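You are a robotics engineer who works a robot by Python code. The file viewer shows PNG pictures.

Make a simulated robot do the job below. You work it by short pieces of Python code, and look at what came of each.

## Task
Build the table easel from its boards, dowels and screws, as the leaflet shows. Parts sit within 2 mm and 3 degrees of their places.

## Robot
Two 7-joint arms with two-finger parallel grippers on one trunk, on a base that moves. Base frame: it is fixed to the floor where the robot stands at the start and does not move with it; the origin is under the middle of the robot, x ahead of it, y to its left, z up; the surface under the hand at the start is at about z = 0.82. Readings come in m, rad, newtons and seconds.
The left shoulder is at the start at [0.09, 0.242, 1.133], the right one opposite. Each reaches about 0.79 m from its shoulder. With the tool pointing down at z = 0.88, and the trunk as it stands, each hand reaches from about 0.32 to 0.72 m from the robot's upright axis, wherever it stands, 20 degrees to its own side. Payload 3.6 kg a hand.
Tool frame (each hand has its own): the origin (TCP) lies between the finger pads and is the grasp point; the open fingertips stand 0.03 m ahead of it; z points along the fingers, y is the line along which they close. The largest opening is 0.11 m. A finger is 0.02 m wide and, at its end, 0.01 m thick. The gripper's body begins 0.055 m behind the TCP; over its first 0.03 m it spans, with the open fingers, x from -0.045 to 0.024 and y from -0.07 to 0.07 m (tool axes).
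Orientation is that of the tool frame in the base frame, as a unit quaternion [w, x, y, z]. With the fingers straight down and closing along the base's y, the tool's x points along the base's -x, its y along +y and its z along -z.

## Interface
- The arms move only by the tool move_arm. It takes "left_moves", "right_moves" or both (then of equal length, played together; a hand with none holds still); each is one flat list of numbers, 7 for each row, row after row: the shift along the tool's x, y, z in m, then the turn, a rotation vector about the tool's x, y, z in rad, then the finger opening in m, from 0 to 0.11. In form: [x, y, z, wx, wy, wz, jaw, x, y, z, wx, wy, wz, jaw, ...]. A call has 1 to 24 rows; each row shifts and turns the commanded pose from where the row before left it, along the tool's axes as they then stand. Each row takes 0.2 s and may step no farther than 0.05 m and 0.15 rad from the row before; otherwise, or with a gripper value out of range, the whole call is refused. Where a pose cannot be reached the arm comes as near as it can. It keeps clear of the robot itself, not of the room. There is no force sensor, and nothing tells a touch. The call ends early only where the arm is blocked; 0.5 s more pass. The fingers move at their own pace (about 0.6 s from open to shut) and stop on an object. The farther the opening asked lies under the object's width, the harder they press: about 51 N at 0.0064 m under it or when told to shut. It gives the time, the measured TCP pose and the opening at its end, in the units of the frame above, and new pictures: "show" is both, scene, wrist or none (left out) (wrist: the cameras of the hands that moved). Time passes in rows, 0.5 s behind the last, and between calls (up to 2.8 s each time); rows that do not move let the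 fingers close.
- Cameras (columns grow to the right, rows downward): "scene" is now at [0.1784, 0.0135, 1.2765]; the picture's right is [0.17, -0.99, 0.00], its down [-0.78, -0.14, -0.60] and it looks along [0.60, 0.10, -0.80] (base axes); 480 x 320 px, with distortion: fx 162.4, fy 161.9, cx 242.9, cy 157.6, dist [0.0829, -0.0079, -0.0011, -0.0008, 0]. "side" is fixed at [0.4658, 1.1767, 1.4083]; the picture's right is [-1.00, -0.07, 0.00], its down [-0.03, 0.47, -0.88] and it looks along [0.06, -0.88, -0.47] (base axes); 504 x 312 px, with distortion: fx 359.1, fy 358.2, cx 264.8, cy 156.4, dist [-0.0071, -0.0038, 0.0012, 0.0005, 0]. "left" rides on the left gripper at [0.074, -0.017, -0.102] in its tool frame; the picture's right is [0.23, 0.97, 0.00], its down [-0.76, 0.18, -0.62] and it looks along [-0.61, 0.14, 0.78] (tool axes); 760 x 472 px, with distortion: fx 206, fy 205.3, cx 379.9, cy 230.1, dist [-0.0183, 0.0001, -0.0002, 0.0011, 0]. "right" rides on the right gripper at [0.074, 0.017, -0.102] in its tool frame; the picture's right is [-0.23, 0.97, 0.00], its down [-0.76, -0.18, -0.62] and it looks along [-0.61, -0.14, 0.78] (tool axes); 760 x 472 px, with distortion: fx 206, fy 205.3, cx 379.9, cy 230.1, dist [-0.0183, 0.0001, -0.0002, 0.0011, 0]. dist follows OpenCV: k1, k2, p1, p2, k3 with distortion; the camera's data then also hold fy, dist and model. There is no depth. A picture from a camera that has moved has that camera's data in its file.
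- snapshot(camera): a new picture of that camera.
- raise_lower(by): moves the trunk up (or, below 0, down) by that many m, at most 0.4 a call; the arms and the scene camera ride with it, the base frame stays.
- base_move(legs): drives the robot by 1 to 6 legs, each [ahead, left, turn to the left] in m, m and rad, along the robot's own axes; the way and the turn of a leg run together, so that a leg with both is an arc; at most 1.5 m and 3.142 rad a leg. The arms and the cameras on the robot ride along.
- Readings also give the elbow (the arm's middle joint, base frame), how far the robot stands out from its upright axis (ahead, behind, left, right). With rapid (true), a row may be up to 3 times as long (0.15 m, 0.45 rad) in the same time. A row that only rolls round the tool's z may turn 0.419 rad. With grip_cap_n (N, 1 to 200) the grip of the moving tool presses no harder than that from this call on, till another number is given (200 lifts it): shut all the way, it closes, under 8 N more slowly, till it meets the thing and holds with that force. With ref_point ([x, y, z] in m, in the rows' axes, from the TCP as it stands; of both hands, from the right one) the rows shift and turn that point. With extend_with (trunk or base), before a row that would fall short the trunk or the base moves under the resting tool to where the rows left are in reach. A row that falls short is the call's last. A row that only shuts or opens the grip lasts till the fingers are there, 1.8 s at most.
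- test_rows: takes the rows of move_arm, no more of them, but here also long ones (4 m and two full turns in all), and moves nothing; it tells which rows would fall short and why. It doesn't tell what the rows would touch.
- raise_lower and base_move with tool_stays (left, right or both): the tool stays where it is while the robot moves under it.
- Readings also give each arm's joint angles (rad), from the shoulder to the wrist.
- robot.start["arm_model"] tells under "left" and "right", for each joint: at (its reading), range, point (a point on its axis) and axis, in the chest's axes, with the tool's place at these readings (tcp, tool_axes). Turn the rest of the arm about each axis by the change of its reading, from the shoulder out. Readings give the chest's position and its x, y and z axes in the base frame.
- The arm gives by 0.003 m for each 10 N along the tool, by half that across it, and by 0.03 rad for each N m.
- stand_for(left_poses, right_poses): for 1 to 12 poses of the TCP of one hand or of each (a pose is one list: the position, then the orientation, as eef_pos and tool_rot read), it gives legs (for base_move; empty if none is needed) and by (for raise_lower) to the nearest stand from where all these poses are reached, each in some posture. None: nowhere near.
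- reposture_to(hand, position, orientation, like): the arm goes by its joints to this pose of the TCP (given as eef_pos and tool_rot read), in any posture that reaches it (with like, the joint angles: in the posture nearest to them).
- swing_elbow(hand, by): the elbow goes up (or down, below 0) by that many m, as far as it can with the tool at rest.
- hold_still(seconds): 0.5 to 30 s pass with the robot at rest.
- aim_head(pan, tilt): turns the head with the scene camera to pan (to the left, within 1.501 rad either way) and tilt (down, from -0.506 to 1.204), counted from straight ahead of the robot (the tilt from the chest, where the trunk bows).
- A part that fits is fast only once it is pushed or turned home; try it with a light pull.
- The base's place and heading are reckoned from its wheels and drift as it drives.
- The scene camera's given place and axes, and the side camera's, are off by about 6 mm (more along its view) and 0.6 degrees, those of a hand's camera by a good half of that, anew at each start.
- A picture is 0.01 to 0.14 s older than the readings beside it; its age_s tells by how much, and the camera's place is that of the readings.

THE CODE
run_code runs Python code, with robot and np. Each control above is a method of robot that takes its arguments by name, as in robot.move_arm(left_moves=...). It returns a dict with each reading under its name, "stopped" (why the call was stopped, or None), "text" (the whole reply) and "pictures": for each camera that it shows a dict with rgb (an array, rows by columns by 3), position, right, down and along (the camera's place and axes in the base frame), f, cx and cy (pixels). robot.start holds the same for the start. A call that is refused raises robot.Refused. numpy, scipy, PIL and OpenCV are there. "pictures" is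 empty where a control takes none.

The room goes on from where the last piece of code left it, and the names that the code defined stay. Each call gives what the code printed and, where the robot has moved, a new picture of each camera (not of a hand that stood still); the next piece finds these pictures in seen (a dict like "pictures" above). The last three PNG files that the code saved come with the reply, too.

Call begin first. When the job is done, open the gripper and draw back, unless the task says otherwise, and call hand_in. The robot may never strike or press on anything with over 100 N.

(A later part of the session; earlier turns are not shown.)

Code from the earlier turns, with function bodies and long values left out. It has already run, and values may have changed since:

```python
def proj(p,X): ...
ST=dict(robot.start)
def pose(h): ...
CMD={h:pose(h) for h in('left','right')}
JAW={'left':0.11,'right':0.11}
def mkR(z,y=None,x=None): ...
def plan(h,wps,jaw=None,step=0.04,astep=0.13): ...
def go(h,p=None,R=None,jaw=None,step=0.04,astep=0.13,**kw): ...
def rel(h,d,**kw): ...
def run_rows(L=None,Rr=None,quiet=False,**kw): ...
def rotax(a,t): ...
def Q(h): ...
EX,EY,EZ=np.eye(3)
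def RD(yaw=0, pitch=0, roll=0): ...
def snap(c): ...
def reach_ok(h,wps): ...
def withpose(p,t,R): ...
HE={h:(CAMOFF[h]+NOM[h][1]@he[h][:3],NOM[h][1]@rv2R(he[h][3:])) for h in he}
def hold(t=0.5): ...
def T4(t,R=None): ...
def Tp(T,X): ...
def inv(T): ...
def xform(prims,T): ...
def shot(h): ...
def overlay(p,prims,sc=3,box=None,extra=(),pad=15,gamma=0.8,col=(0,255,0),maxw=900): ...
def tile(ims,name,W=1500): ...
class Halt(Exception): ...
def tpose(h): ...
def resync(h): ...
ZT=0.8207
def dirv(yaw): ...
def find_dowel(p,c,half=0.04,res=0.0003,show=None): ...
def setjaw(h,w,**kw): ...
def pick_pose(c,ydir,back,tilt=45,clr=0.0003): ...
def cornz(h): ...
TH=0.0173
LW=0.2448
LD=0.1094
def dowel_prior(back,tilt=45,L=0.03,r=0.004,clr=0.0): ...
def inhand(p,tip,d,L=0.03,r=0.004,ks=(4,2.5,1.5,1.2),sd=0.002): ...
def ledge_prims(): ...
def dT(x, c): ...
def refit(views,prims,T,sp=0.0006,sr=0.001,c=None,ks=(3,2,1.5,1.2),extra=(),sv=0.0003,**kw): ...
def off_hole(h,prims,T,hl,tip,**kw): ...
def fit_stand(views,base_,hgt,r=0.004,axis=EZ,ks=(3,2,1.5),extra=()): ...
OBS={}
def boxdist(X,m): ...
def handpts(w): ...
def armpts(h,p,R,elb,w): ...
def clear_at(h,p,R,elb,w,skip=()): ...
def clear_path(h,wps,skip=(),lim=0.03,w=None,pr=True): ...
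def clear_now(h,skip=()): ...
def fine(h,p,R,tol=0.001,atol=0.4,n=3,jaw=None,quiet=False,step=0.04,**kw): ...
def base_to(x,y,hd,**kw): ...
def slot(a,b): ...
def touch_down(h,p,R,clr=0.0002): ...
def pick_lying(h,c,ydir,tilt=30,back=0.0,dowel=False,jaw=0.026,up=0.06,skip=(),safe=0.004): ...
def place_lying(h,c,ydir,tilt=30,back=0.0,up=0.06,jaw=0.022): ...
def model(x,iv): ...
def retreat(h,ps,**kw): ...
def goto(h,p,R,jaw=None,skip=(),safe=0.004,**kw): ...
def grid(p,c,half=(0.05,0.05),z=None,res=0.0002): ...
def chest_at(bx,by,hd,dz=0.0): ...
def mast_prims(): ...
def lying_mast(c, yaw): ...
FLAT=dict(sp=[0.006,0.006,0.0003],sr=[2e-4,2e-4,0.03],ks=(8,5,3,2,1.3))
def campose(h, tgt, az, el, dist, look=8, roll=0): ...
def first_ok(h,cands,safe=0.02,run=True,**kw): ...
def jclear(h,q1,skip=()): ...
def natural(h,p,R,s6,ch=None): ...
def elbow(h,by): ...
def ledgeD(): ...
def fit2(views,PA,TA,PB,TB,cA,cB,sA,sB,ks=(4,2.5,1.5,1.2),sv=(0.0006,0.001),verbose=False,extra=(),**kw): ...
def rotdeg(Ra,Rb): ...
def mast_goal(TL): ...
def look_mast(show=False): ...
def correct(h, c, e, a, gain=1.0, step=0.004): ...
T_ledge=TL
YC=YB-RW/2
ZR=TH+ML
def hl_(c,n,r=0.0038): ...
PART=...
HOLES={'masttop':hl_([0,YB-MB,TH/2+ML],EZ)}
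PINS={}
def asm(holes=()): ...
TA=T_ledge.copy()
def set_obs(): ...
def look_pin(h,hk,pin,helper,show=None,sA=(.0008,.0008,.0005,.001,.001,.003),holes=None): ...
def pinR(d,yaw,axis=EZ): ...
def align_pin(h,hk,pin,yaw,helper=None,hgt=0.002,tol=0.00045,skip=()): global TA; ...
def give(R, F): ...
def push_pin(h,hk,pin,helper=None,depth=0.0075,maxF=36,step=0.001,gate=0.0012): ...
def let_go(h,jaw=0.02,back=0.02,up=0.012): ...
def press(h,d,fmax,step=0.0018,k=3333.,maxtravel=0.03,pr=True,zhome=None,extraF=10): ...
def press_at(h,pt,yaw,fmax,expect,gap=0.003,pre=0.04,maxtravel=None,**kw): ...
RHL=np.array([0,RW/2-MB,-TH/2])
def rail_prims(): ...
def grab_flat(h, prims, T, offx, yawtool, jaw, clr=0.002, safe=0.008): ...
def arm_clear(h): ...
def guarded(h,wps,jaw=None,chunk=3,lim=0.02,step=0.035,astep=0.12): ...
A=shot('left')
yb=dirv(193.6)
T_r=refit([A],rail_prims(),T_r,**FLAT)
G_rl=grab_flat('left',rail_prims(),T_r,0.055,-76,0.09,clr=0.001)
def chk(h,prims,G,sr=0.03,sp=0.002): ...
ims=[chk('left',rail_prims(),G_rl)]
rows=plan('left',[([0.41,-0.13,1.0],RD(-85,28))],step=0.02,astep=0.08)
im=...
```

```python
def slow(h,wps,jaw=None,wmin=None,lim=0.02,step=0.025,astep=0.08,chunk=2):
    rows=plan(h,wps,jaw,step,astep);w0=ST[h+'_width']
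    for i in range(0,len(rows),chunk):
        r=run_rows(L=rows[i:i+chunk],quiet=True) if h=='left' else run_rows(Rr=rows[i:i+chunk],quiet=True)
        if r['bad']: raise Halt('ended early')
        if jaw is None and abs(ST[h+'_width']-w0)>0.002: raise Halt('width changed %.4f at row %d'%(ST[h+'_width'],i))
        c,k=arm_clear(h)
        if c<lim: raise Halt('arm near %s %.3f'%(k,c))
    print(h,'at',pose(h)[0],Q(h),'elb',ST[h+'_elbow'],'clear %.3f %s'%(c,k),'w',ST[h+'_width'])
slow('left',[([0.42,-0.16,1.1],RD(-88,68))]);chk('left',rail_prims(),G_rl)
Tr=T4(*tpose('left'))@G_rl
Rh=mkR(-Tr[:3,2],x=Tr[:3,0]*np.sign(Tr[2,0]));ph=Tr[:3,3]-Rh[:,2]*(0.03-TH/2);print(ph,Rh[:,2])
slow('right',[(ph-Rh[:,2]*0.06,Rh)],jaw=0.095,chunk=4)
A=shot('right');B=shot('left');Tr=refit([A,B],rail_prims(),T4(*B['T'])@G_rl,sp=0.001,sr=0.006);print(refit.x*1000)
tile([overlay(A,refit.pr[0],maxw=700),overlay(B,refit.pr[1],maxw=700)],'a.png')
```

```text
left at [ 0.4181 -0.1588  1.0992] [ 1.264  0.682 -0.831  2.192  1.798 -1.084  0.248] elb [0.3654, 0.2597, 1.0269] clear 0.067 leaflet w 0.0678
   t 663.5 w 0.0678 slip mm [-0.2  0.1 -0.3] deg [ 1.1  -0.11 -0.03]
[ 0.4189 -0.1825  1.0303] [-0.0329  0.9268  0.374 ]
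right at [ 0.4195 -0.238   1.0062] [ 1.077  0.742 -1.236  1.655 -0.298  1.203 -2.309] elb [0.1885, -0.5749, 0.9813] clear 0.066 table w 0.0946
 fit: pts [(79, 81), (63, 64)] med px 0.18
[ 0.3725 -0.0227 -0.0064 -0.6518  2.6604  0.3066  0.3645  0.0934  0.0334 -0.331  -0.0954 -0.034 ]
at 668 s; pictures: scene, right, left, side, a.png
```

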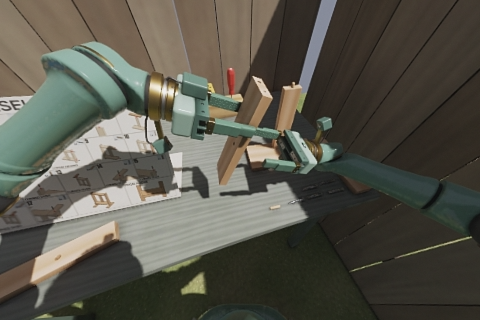

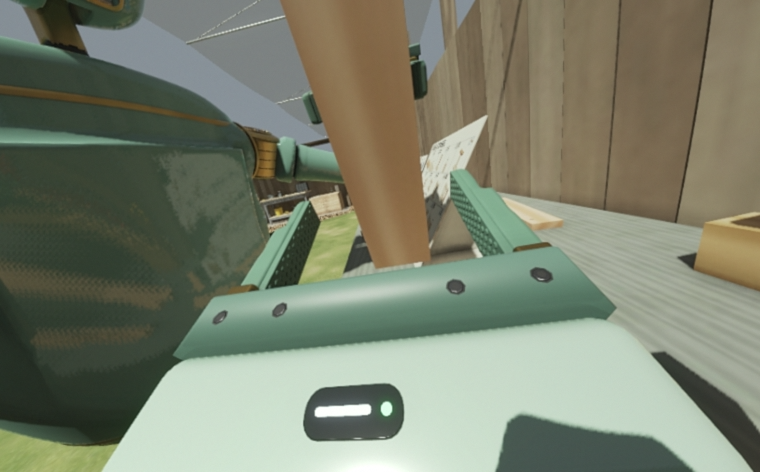

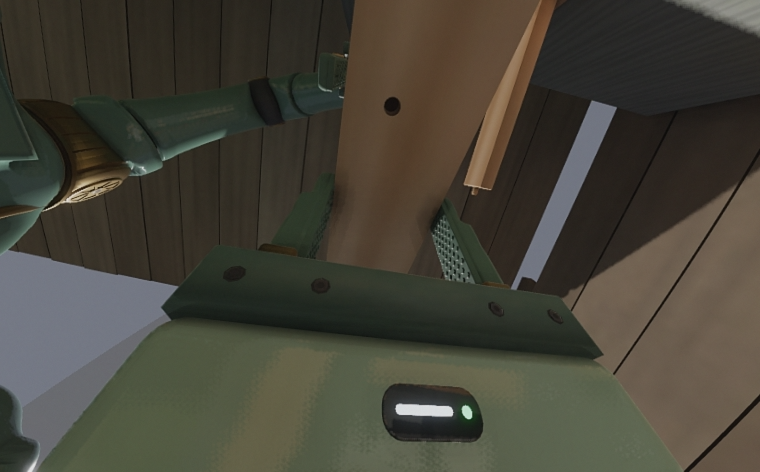

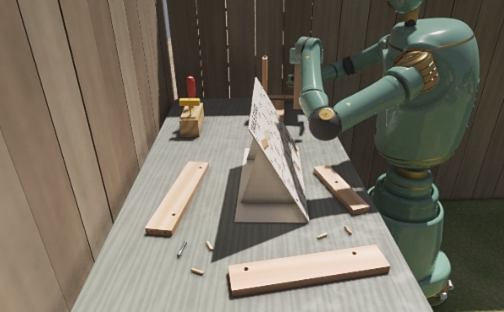

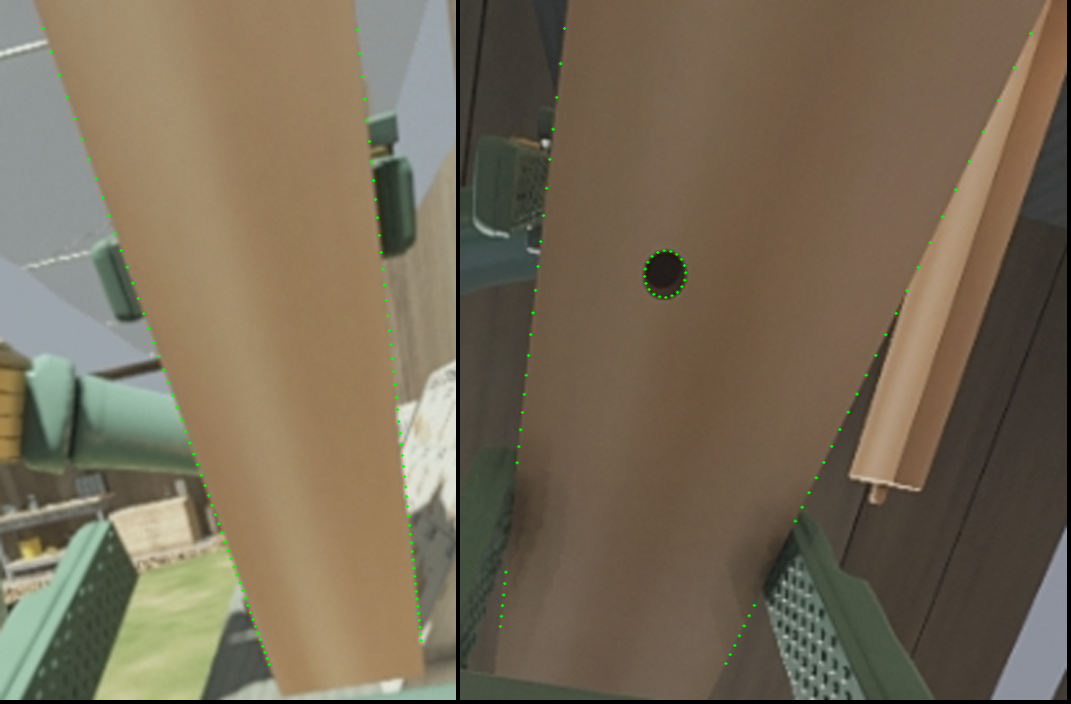

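```python
Rh=mkR(-Tr[:3,2],x=Tr[:3,0]*np.sign(Tr[2,0]));ph=Tr[:3,3]-Rh[:,2]*0.015
fine('right',ph,Rh,step=0.02,atol=0.3);setjaw('right',0.0);print(ST['right_width'],ST['left_width'])
A=shot('right');B=shot('left');Tr=refit([A,B],rail_prims(),Tr,sp=0.001,sr=0.006);G_rr=inv(T4(*A['T']))@T4(refit.x[6:9])@Tr;print(G_rr)
setjaw('left',0.1)
go('left',CMD['left'][0]-CMD['left'][1][:,2]*0.06,quiet=True,step=0.02)
A=shot('right');B=shot('left');Tr=refit([A,B],rail_prims(),T4(*A['T'])@G_rr,sp=0.001,sr=0.006);G_rr=inv(T4(*A['T']))@T4(refit.x[6:9])@Tr;print(G_rr,ST['right_width'])
tile([overlay(A,refit.pr[0],maxw=500),overlay(B,refit.pr[1],maxw=700)],'a.png')
def rail_goal(TA): return TA@T4([0,YC,ZR])
Tt=rail_goal(TA)@inv(G_rr);print(Tt)
```

```text
right fine err [-1.3 -0.8 -0.6] 0.31 deg iters 2
0.0677 0.0678
 fit: pts [(40, 40), (54, 55)] med px 0.11
[[ 1.      0.0044 -0.0029  0.001 ]
 [ 0.0044 -0.9999  0.0093 -0.0001]
 [-0.0028 -0.0094 -1.      0.0147]
 [ 0.      0.      0.      1.    ]]
 fit: pts [(40, 40), (90, 90)] med px 0.11
[[ 1.      0.003  -0.0014  0.0014]
 [ 0.003  -1.      0.0048 -0.    ]
 [-0.0014 -0.0048 -1.      0.0144]
 [ 0.      0.      0.      1.    ]] 0.0677
[[ 0.0192 -0.9998 -0.0058  0.5675]
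 [-0.9998 -0.0193  0.0012 -0.3396]
 [-0.0013  0.0058 -1.      1.0883]
 [ 0.      0.      0.      1.    ]]
at 673 s; pictures: scene, right, left, side, a.png
```

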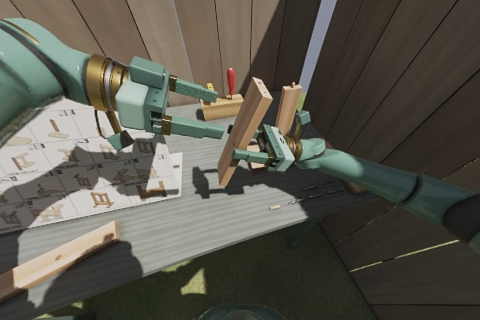

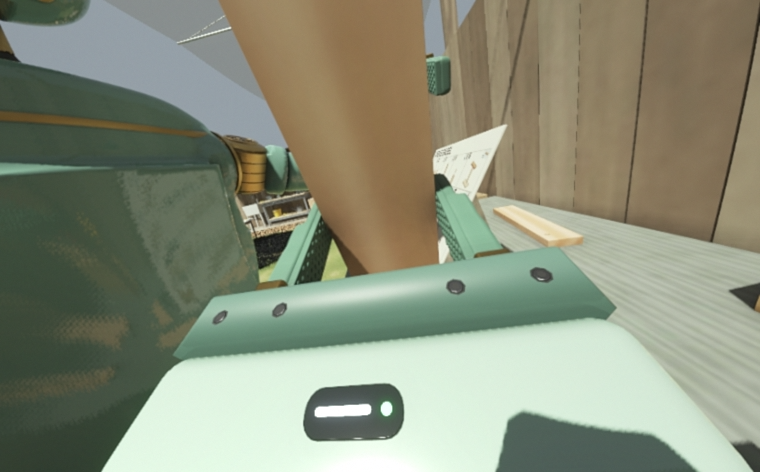

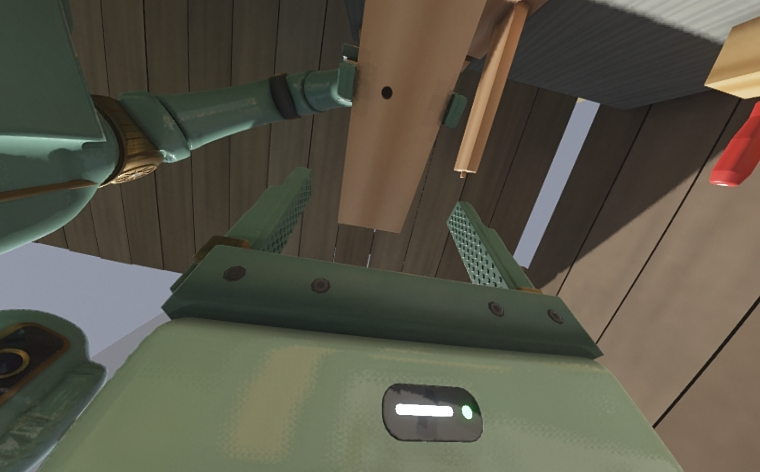

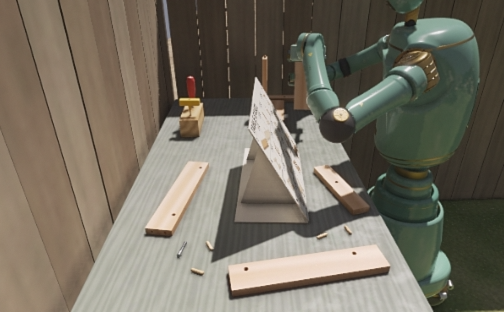

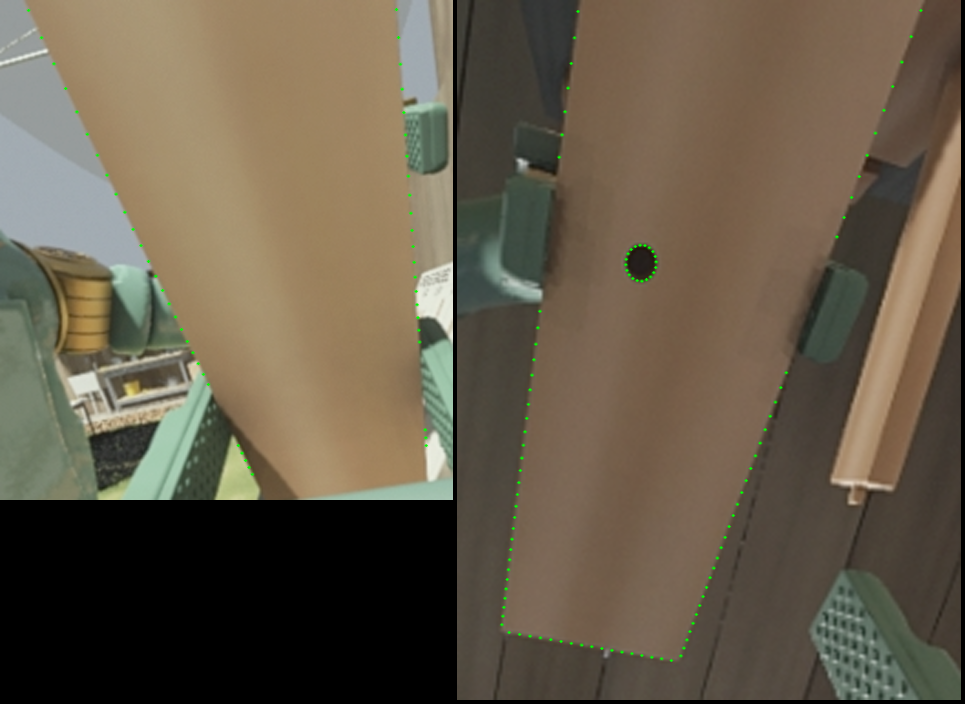

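```python
slow('right',[([0.42,-0.3,1.08],RD(270,-70)),([0.42,-0.35,1.15],RD(270,0))],chunk=4)
slow('right',[([0.42,-0.35,1.15],RD(180,0)),([0.46,-0.35,1.15],RD(91,0)),(Tt[:3,3]+[0,0,0.05],Tt[:3,:3])],chunk=6,astep=0.12)
hw=Tp(TA,HOLES['masttop'][1])
pl2,Rl2_=campose('left',hw+[0,0,0.012],-47,-5,0.30,look=5);print(pl2,reach_ok('left',[(pl2,Rl2_)]))
slow('left',[(pl2,Rl2_)],jaw=0.06,chunk=3)
fine('right',Tt[:3,3]+[0,0,0.022],Tt[:3,:3],skip=('asm',))
def look_part(h,prims,G,goal,pt,helper,show=None,sB=(.0003,.003),sA=(.0008,.0008,.0005,.001,.001,.003),ks=(4,2.5,1.5,1.2),holes=(),quiet=False):
    # goal: part pose in the easel frame; pt: point of interest in the part's frame
    views=[shot(h)]+([shot(helper)] if helper else []);Tt=T4(*views[0]['T']);Tb=Tt@G;c=Tp(TA@goal,pt)
    TA2,Tb2=fit2(views,asm(holes),TA,prims,Tb,c,Tt[:3,3],sA,[sB[0]]*3+[sB[1]]*3,ks=ks)
    e=Tp(TA2@goal,pt)-Tp(Tb2,pt);a=rotdeg((TA2@goal)[:3,:3],Tb2[:3,:3]);lag=Tt[:3,3]-CMD[h][0]
    if not quiet: print('  need mm',(e*1000).round(2),'deg',a.round(2),'asm',(fit2.x[:6]*1000).round(1),'inhand',(fit2.x[6:12]*1000).round(1),'lag',(lag*1000).round(1))
    if show: tile([overlay(p,pr,maxw=740,gamma=0.7) for p,pr in zip(views,fit2.pr)],show)
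    look_part.TA=TA2;look_part.G=inv(Tt)@Tb2;look_part.views=views;look_part.Tb=Tb2
    return e,a,lag
GO_r=T4([0,YC,ZR])
e,a,lag=look_part('right',rail_prims(),G_rr,GO_r,RHL,'left',show='a.png')
```

```text
right at [ 0.4169 -0.3519  1.151 ] [ 2.587  0.581 -2.011  1.674 -1.539  1.934 -1.419] elb [0.1971, -0.5348, 1.3251] clear 0.214 fenceR w 0.0677
right at [ 0.5672 -0.3409  1.1379] [ 2.328  0.133 -2.162  0.784 -1.52   2.04   1.215] elb [0.2921, -0.4181, 1.2884] clear 0.212 asm w 0.0677
[ 0.4555 -0.1796  1.1206] (True, 'every row is in reach')
left at [ 0.4549 -0.1805  1.1227] [ 0.942  0.346 -0.798  2.396  0.504 -1.346  1.052] elb [0.3346, 0.1744, 0.9261] clear 0.045 table w 0.0594
right fine err [-0.1  0.2  0.3] 0.22 deg iters 1
  need mm [  0.18  -0.34 -22.16] deg [ 0.21 -0.21  0.01] asm [-0.  -0.1  0.3  0.1 -0.1  0.3] inhand [ 0.   0.1  0.2 -0.7  0.9  0.2] lag [-0.1  0.2  0.3]
at 695 s; pictures: scene, right, left, side, a.png
```

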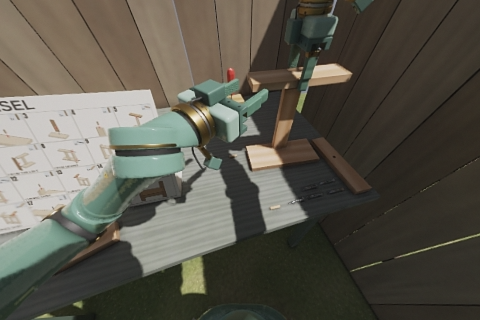

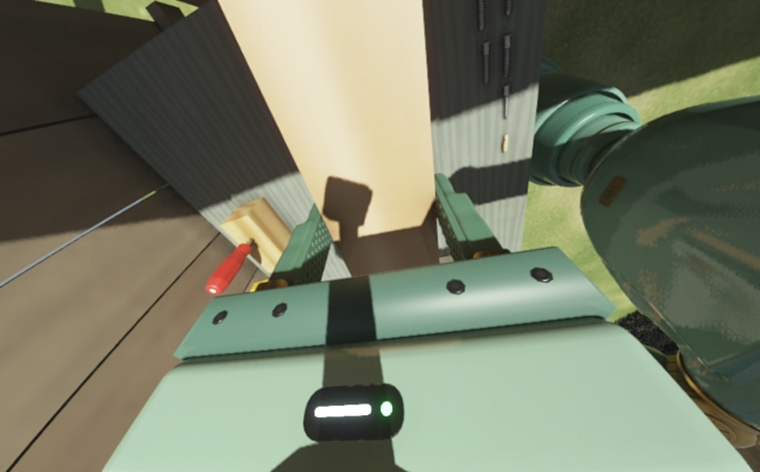

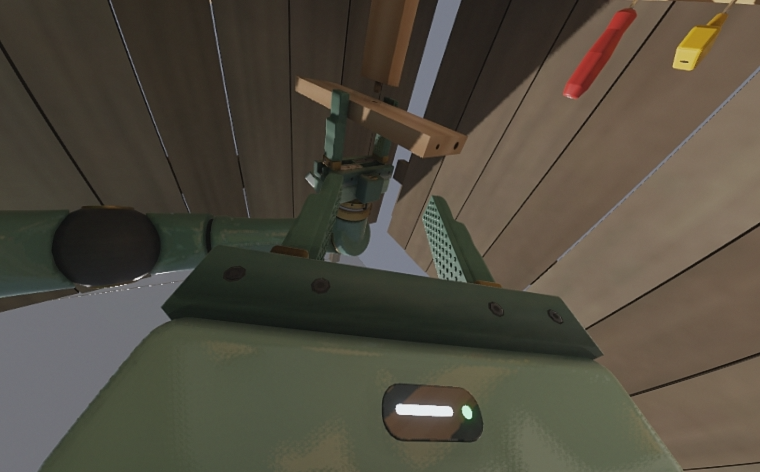

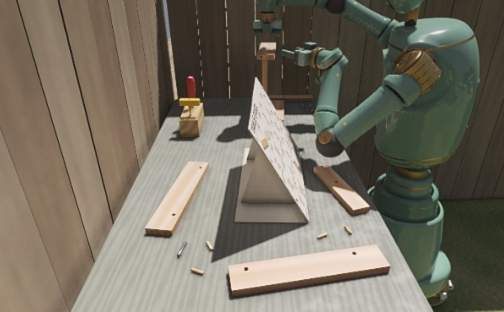

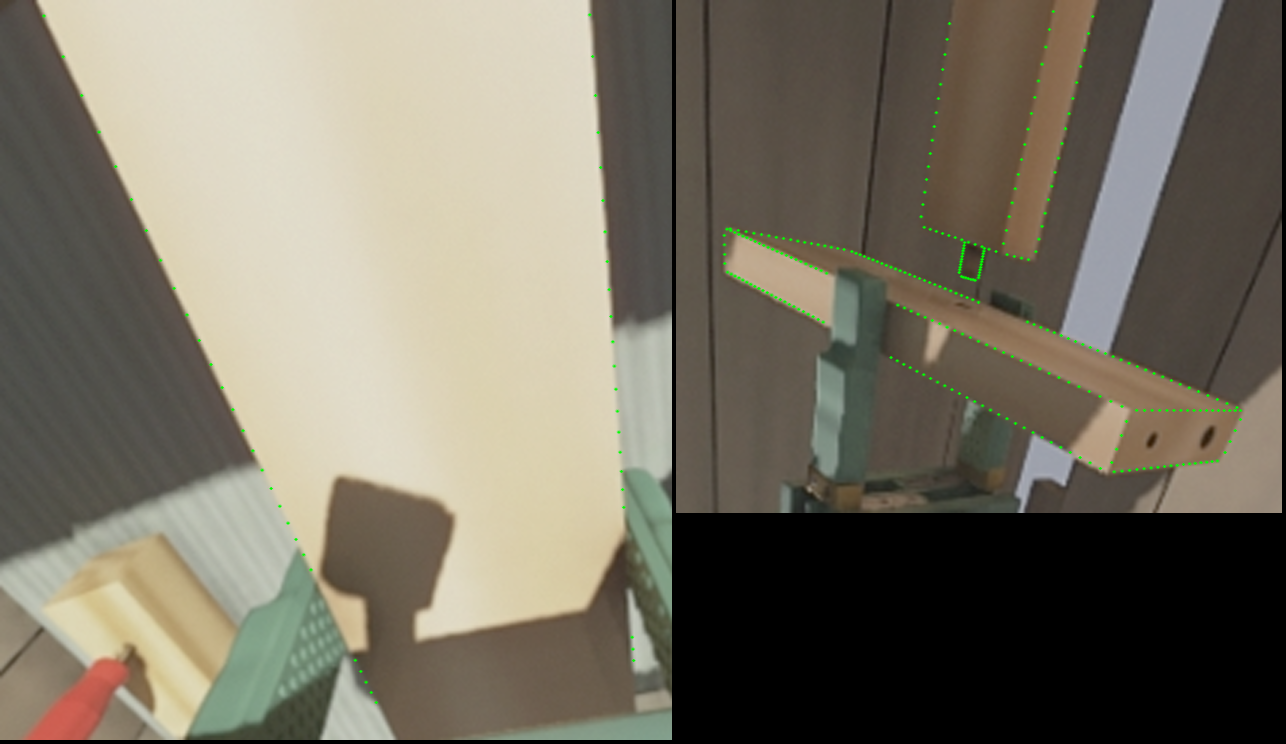

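```python
pl3,Rl3=campose('left',[0.56,-0.34,0.93],-60,22,0.36,look=-8);print(pl3)
slow('left',[(pl3,Rl3)],jaw=0.11,chunk=3)
e,a,lag=look_part('right',rail_prims(),G_rr,GO_r,RHL,'left',show='b.png',sA=(.001,.001,.0005,.001,.001,.01));print(np.degrees(fit2.sd[[5,11]]))
TA=look_part.TA;G_rr=look_part.G
slow('left',[(pl2,Rl2_)],jaw=0.06,chunk=3)
def servo_part(h,prims,G,goal,pt,helper,hgt,tol=0.0004,atol=0.15,n=7,**kw):
    for i in range(n):
        e,a,lag=look_part(h,prims,G,goal,pt,helper,show='a.png',**kw)
        if i>0 and np.linalg.norm(e[:2])<tol and np.abs(a).max()<atol*2 and abs(a[2])<atol and -e[2]<hgt+0.001:break
        if i==n-1:break
        g=1 if i<2 else 0.7
        correct(h,Tp(look_part.Tb,pt),[e[0]*g,e[1]*g,min(0,e[2]+hgt)*(0.7 if i==0 else 1)],np.where(np.abs(a)>atol*0.7,a*g,0))
    return e,a
e,a=servo_part('right',rail_prims(),G_rr,GO_r,RHL,'left',0.014,sB=(.0002,.001),sA=(.0006,.0006,.0005,.001,.001,.001))
```

```text
[ 0.4659 -0.137   1.1088]
left at [ 0.4647 -0.137   1.1104] [ 1.107  0.661 -0.73   2.349  1.126 -1.18   0.841] elb [0.3459, 0.2632, 0.9927] clear 0.055 leaflet w 0.11
  need mm [ -0.11  -0.2  -22.82] deg [ 0.19 -0.08  0.48] asm [-0.3 -0.1  0.1  0.1 -0.1  7.9] inhand [ 0.   0.1  0.2 -1.8 -1.2 -0.2] lag [-0.2  0.1  0.8]
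[0.2766 0.0682]
left at [ 0.454  -0.1795  1.1209] [ 0.935  0.353 -0.799  2.398  0.494 -1.326  1.045] elb [0.3328, 0.1719, 0.9254] clear 0.045 table w 0.0596
  need mm [ -0.44   0.09 -22.64] deg [ 0.23 -0.1   0.47] asm [0.1 0.  0.3 0.  0.  0. ] inhand [0.  0.1 0.  0.5 0.6 0. ] lag [ 0.2 -0.2  0.8]
  need mm [ -0.05  -1.13 -16.24] deg [ 0.2  -0.22  0.52] asm [-0.  -0.   0.5  0.  -0.   0. ] inhand [ 0.   0.1  0.  -0.2  0.4 -0.1] lag [0.2 1.1 0.7]
  need mm [ -0.33  -0.1  -13.64] deg [-0.07  0.02 -0.19] asm [-0.2 -0.3  0.1  0.1 -0.1  0. ] inhand [ 0.   0.1 -0.  -0.5  0.2 -0.2] lag [0.3 0.8 0. ]
  need mm [  0.06  -0.09 -13.87] deg [-0.09  0.05 -0.21] asm [-0.1 -0.2  0.2  0.1 -0.   0. ] inhand [ 0.   0.1 -0.  -0.5  0.3 -0.2] lag [0.2 0.9 0.3]
  need mm [  0.56   0.81 -13.49] deg [-0.04  0.09 -0.23] asm [-0.2 -0.3 -0.1  0.1 -0.  -0. ] inhand [ 0.   0.1  0.  -0.2  0.3 -0.2] lag [-0.4 -0.1 -0.4]
  need mm [ -0.49   0.45 -13.6 ] deg [-0.05 -0.02  0.25] asm [ 0.1 -0.  -0.   0.1 -0.1 -0. ] inhand [ 0.   0.1  0.  -0.3  0.3 -0.1] lag [ 0.6  0.1 -0.2]
  need mm [ -0.34   0.45 -14.01] deg [-0.06 -0.01  0.25] asm [ 0.1 -0.   0.1  0.1 -0.  -0. ] inhand [ 0.   0.1  0.  -0.3  0.3 -0.1] lag [ 0.8 -0.2  0.3]
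at 702 s; pictures: scene, right, left, side, b.png, a.png
```

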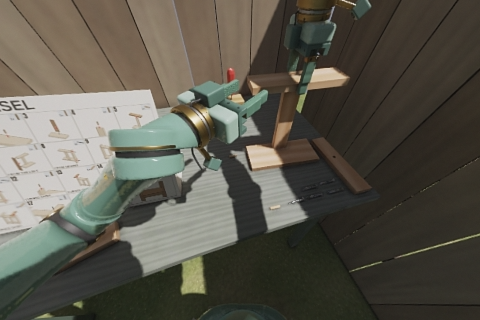

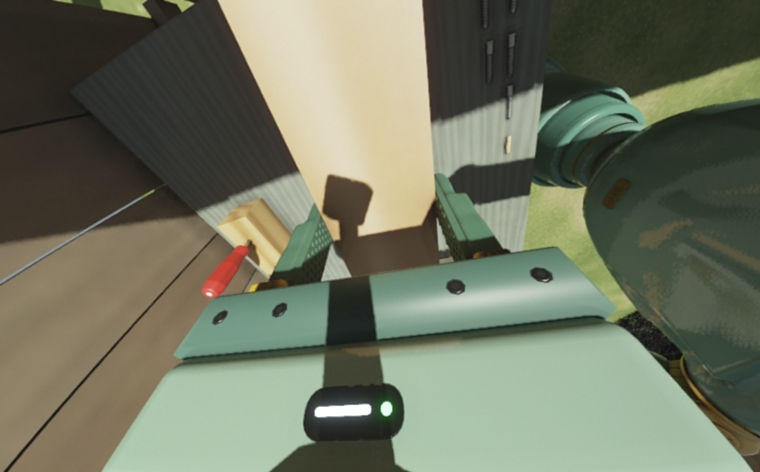

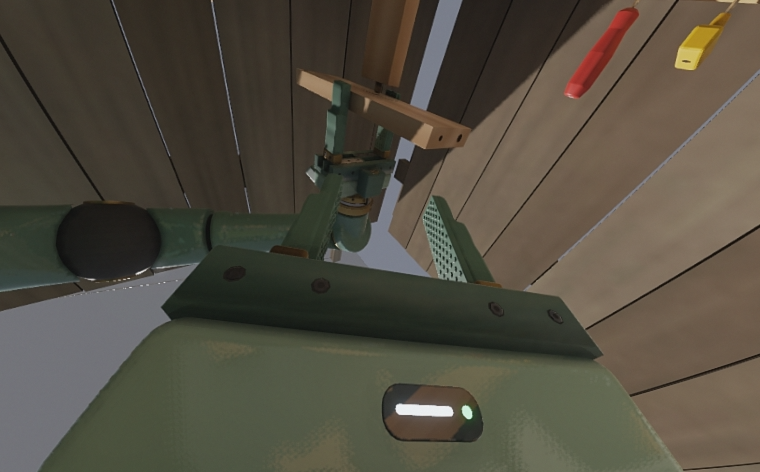

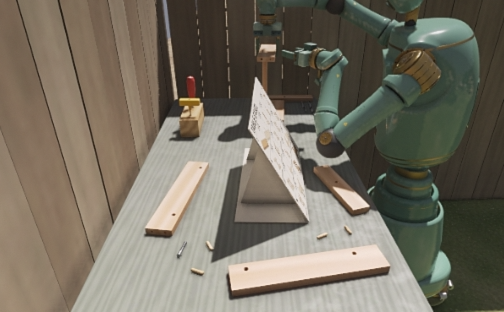

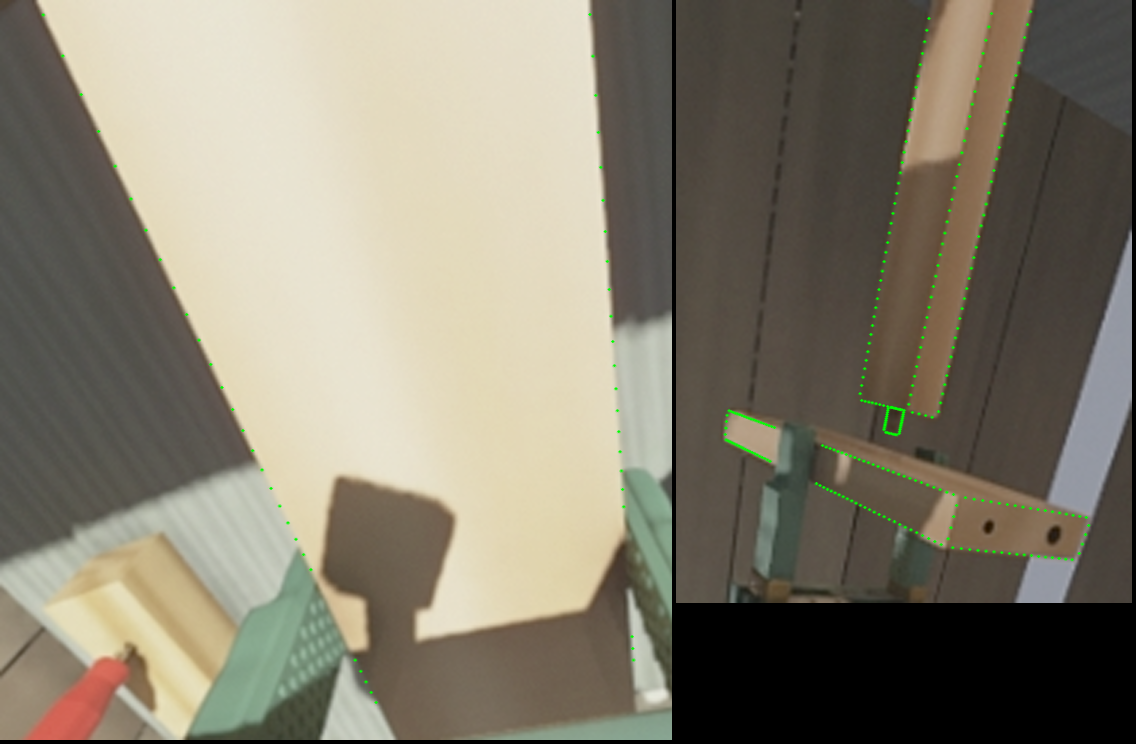

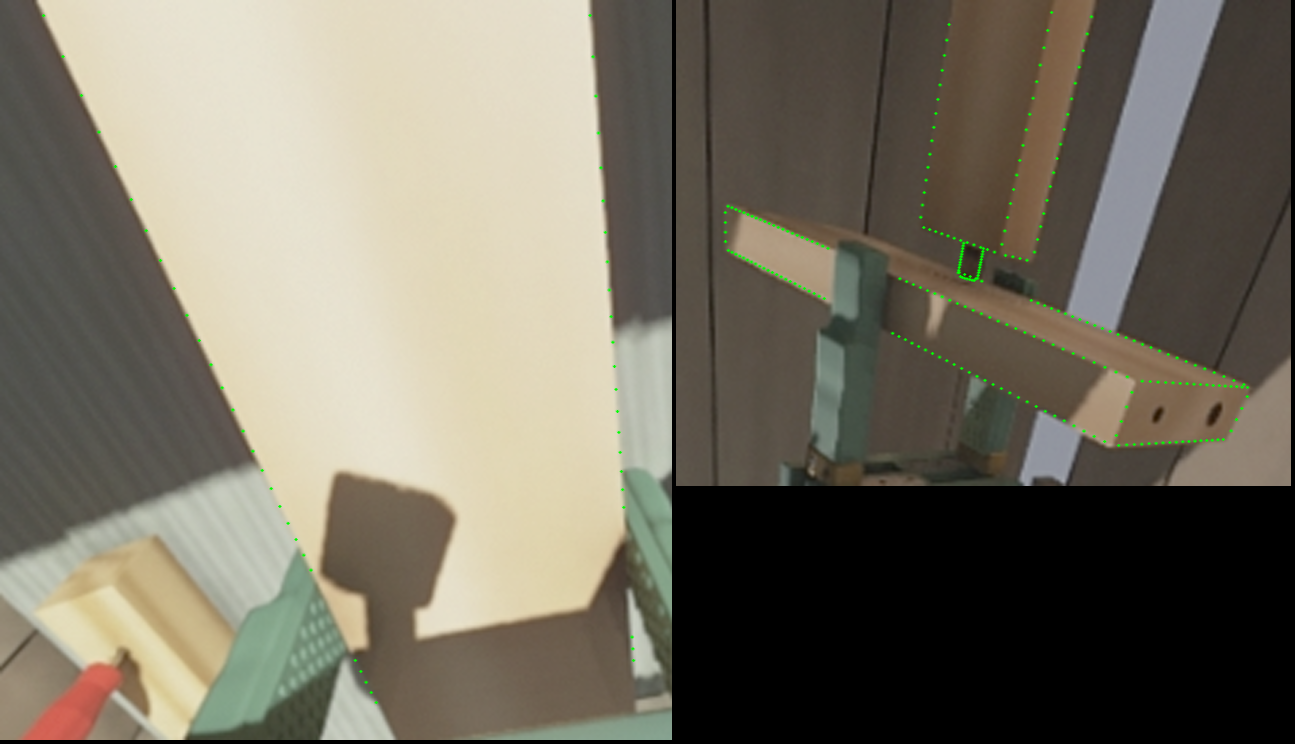

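```python
import inspect
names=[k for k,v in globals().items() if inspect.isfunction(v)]
print(names)
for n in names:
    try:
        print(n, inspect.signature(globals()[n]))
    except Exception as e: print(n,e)
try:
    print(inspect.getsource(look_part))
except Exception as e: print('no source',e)
np.set_printoptions(precision=4,suppress=True)
print(TA); print(T_ledge); print(GO_r); print(G_rr); print(RHL)
print(PART.keys(), HOLES.keys(), PINS.keys())
```

```text
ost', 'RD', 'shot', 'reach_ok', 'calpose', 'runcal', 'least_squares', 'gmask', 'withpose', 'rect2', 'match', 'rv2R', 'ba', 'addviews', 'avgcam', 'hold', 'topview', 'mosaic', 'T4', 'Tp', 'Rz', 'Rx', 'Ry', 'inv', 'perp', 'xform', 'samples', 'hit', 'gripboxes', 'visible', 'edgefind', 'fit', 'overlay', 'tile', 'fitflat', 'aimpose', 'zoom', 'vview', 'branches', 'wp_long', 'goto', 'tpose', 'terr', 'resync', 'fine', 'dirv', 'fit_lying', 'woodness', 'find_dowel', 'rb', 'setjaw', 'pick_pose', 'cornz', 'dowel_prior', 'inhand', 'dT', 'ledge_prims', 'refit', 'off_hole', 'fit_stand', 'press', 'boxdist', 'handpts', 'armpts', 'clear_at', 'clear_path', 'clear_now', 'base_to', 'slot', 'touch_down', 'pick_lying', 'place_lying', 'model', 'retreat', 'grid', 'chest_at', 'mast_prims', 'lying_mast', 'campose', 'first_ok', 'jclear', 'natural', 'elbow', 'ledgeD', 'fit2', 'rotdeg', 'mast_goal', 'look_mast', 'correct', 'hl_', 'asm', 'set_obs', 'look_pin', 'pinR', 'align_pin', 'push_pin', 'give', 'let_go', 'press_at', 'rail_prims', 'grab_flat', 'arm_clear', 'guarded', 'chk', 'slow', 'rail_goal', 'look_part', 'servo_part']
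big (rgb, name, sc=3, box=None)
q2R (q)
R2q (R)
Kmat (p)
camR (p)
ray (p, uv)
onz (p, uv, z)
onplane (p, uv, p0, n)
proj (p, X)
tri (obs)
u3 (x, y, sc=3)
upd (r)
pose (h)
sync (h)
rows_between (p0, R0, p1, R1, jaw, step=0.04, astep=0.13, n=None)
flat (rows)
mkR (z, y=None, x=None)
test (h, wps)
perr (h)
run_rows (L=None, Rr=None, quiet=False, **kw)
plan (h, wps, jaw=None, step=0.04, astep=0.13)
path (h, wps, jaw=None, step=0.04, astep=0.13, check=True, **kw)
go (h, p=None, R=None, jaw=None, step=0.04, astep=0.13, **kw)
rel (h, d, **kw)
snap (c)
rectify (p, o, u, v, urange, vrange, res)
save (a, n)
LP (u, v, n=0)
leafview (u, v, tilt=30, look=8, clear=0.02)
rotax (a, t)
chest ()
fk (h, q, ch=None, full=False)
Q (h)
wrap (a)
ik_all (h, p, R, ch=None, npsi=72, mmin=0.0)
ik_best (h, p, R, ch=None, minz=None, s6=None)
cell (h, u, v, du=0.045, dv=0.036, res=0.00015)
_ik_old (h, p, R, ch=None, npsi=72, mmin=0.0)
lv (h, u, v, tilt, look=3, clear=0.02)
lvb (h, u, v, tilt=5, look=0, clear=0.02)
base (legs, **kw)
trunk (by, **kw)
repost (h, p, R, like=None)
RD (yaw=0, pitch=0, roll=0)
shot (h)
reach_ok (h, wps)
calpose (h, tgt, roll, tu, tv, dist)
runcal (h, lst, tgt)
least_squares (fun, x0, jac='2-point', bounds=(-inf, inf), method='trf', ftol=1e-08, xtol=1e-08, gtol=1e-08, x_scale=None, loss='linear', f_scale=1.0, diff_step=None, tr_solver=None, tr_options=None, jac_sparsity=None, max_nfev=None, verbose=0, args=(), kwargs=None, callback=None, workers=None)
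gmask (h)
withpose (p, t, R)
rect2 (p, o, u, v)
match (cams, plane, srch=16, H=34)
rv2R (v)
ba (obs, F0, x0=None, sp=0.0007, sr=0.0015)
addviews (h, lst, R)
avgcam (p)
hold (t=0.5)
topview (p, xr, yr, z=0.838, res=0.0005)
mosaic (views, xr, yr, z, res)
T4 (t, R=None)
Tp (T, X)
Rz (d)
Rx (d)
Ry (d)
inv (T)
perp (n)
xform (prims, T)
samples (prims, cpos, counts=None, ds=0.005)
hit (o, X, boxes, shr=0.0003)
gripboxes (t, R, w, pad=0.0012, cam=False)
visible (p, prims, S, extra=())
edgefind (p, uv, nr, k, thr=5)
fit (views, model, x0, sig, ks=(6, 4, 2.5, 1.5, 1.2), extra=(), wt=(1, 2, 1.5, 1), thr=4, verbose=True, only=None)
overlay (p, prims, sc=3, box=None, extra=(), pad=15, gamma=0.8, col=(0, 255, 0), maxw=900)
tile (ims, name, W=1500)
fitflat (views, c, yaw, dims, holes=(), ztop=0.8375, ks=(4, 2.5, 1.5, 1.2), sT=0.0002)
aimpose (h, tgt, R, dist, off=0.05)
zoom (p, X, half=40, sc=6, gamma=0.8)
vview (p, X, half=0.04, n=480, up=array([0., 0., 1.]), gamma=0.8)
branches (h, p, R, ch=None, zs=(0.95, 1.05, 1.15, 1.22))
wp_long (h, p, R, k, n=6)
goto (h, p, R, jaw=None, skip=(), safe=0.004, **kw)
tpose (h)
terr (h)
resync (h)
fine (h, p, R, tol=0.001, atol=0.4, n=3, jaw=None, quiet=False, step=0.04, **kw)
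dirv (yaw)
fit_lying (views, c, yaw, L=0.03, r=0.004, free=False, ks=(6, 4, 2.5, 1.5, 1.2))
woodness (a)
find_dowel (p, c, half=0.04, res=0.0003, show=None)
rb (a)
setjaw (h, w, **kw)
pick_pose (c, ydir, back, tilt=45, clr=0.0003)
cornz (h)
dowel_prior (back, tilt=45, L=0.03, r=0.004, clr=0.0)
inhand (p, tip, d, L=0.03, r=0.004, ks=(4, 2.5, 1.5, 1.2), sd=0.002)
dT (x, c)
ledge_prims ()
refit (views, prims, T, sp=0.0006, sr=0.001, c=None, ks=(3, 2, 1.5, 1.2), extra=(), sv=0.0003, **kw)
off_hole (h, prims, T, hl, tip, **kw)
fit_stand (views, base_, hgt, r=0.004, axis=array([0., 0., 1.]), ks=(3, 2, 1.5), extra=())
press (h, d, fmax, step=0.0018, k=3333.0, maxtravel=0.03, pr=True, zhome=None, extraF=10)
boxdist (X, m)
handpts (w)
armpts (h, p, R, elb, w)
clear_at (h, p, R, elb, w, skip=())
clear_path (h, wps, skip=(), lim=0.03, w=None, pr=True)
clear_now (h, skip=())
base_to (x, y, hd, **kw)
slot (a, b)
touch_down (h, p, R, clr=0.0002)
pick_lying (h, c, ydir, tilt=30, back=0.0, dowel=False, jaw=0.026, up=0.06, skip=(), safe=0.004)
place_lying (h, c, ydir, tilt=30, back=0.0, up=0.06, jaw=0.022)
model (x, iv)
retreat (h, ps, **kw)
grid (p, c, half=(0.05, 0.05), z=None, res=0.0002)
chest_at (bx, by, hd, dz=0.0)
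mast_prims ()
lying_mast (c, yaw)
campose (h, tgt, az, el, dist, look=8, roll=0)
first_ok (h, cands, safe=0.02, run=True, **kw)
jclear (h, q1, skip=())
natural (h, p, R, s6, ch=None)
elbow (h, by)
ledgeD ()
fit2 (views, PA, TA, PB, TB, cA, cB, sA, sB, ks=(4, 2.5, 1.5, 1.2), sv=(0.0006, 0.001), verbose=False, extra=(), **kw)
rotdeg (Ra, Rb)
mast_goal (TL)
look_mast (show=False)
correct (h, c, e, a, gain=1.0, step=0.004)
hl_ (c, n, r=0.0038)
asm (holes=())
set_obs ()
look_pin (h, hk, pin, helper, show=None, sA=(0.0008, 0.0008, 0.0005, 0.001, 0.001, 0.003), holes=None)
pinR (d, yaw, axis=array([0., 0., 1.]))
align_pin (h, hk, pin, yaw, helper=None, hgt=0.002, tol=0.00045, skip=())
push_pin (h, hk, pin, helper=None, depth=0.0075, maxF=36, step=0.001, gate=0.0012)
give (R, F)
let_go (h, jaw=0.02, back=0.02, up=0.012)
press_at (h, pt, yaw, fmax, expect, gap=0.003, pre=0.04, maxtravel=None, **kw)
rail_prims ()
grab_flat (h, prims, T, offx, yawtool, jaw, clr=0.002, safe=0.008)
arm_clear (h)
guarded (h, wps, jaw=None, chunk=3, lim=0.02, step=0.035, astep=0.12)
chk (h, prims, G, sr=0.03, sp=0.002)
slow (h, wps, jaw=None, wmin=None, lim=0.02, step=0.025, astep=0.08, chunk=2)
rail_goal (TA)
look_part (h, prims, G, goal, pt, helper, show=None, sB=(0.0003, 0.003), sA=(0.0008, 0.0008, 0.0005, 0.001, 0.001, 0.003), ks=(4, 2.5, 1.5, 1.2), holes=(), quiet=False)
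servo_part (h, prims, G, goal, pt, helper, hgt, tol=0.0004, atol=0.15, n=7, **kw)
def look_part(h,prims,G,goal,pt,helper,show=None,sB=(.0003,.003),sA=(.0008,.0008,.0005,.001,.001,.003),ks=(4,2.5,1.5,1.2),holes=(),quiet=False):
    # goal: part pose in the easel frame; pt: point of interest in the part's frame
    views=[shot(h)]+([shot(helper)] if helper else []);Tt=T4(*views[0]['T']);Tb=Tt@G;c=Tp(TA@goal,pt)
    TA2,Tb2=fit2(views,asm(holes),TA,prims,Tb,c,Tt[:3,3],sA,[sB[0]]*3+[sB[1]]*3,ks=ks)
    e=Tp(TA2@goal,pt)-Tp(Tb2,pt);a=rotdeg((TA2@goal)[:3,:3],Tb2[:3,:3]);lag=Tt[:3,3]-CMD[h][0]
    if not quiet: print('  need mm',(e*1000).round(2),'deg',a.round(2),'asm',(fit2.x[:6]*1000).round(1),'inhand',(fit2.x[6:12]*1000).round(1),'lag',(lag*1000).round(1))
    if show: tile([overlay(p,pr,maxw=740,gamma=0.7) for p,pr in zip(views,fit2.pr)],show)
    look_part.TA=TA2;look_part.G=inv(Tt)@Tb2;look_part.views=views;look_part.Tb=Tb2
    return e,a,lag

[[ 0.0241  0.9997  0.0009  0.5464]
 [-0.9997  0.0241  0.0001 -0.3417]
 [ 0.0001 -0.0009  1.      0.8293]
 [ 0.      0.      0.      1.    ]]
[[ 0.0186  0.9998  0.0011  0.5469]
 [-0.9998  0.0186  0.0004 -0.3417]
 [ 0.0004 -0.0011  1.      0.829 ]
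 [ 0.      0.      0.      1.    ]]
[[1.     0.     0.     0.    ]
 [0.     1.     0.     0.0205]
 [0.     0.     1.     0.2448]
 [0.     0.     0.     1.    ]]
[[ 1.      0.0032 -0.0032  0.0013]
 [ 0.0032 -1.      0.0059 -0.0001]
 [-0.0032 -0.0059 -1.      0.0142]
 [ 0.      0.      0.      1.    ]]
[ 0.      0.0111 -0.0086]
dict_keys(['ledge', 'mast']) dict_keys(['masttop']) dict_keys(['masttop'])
at 702 s; pictures: none, as the robot has not moved
```

```python
ims=[snap(c)['rgb'] for c in ('scene','side','left','right')]
from PIL import Image
tile([Image.fromarray(i) for i in ims] if False else ims,'a.png')
print(OBS.keys())
```

```text
dict_keys(['leaflet', 'table', 'block', 'tools', 'fenceR', 'table2', 'asm'])
at 702 s; pictures: a.png
```

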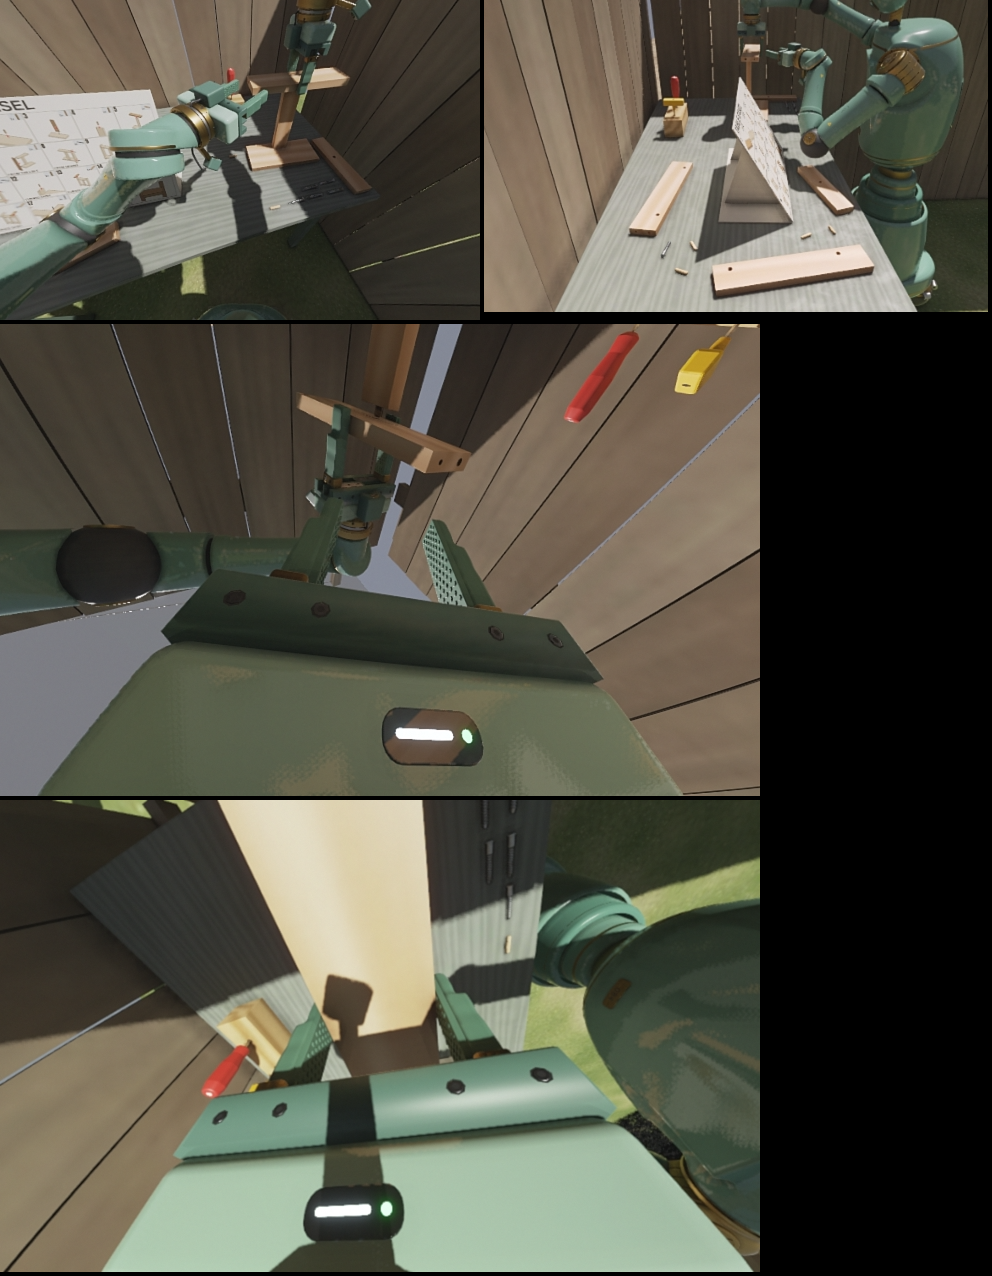

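```python
print(CMD['left'][0],CMD['left'][1],Q('left'),ST['left_elbow'])
p0,R0=CMD['left'];cam=p0+R0@HE['left'][0];print(cam)
OBS['rail']=[m for m in xform(rail_prims(),T4(*pose('right'))@G_rr) if m[0]=='box']
az=np.degrees(np.arctan2(R0[1,2],R0[0,2]));print(az,np.degrees(np.arcsin(R0[2,2])))
v0=shot('left')
for dp in (25,32,40):
    Rn=rotax(dirv(az+90),np.radians(dp))@R0;pn=cam+[0,0,0.01]-Rn@HE['left'][0]
    pv=withpose(dict(v0),pn+Rn@HE['left'][0],Rn@HE['left'][1])
    print(dp,pn,reach_ok('left',[(pn,Rn)])[1][:80],clear_path('left',[(pn,Rn)]),proj(pv,np.array([Tp(TA,[sx*LW/2,sy*LD/2,0]) for sx in(-1,1) for sy in(-1,1)])).round().tolist(),proj(pv,Tp(TA,[0,0.02,0.26])).round())
```

```text
[ 0.4555 -0.1796  1.1206] [[-0.      0.7314  0.682 ]
 [ 0.      0.682  -0.7314]
 [-1.     -0.     -0.    ]] [ 0.935  0.354 -0.799  2.4    0.496 -1.326  1.045] [0.3336, 0.1757, 0.9253]
[ 0.3747 -0.1222  1.0511]
-47.00000000000003 -2.284484225754957e-14
25 [ 0.4693 -0.1944  1.083 ] every row is in reach 0.03 [[474.0, -250.0], [516.0, -57.0], [278.0, -32.0], [346.0, 27.0]] [349. 197.]
  near {'leaflet': (0.026, 'fore', [0.47, -0.2, 1.07])}
32 [ 0.4706 -0.1957  1.0686] every row is in reach 0.026 [[445.0, -140.0], [488.0, 3.0], [281.0, 21.0], [342.0, 69.0]] [344. 222.]
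40 [ 0.4705 -0.1956  1.0519] every row is in reach 0.03 [[423.0, -50.0], [466.0, 55.0], [283.0, 69.0], [338.0, 109.0]] [339. 250.]
at 702 s; pictures: scene, side
```

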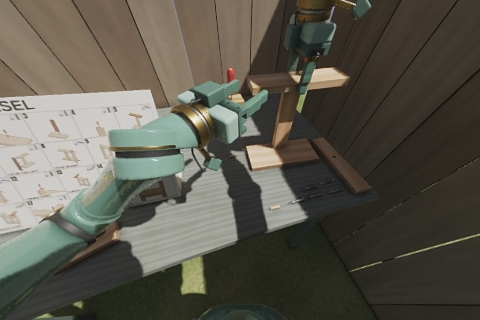

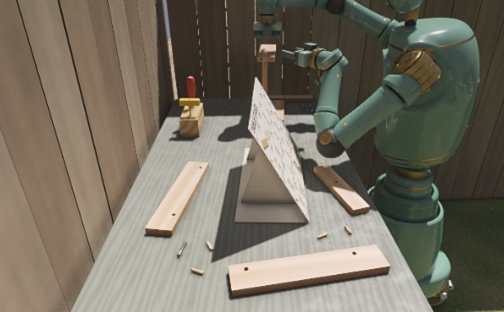

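```python
Rn=rotax(dirv(az+90),np.radians(42))@R0;pn=cam+[0,0,0.0]-Rn@HE['left'][0]
slow('left',[(pn,Rn)],jaw=0.1)
v1=shot('left');vr=shot('right')
Tr=T4(*vr['T'])@G_rr
TL=refit([v1],PART['ledge'],T_ledge,sp=0.001,sr=[0.001,0.001,0.006],extra=xform(PART['mast'],TA));print(refit.x*1000,refit.sd*1000);a1=overlay(v1,refit.pr[0])
def yawof(T): return np.degrees(np.arctan2(T[1,0],T[0,0]))
print('ledge yaw',yawof(TL),'T_ledge',yawof(T_ledge),'TA',yawof(TA),'rail',yawof(Tr))
Tr2=refit([v1],rail_prims(),Tr,sp=0.001,sr=[0.002,0.002,0.006],extra=xform(PART['mast'],TA));print(refit.x*1000,refit.sd*1000,yawof(Tr2));a2=overlay(v1,refit.pr[0])
tile([a1,a2],'a.png')
```

```text
left at [ 0.4691 -0.1963  1.0408] [ 1.203  0.251 -0.862  2.124  1.351 -2.046  1.333] elb [0.3795, 0.1318, 0.9853] clear 0.030 leaflet w 0.0996
 fit: pts [(158, 176)] med px 0.06
[ 0.0259 -0.128   0.1866 -0.1828  0.1398  2.7046] [0.1733 0.1655 0.2541 0.8595 0.9353 1.1621]
ledge yaw -88.78046296232246 T_ledge -88.9354291687393 TA -88.61804233660331 rail -88.85679036458356
 fit: pts [None] 
[0. 0. 0. 0. 0. 0.] [1. 1. 1. 2. 2. 6.] -88.85679036458356
at 706 s; pictures: scene, left, side, a.png
```

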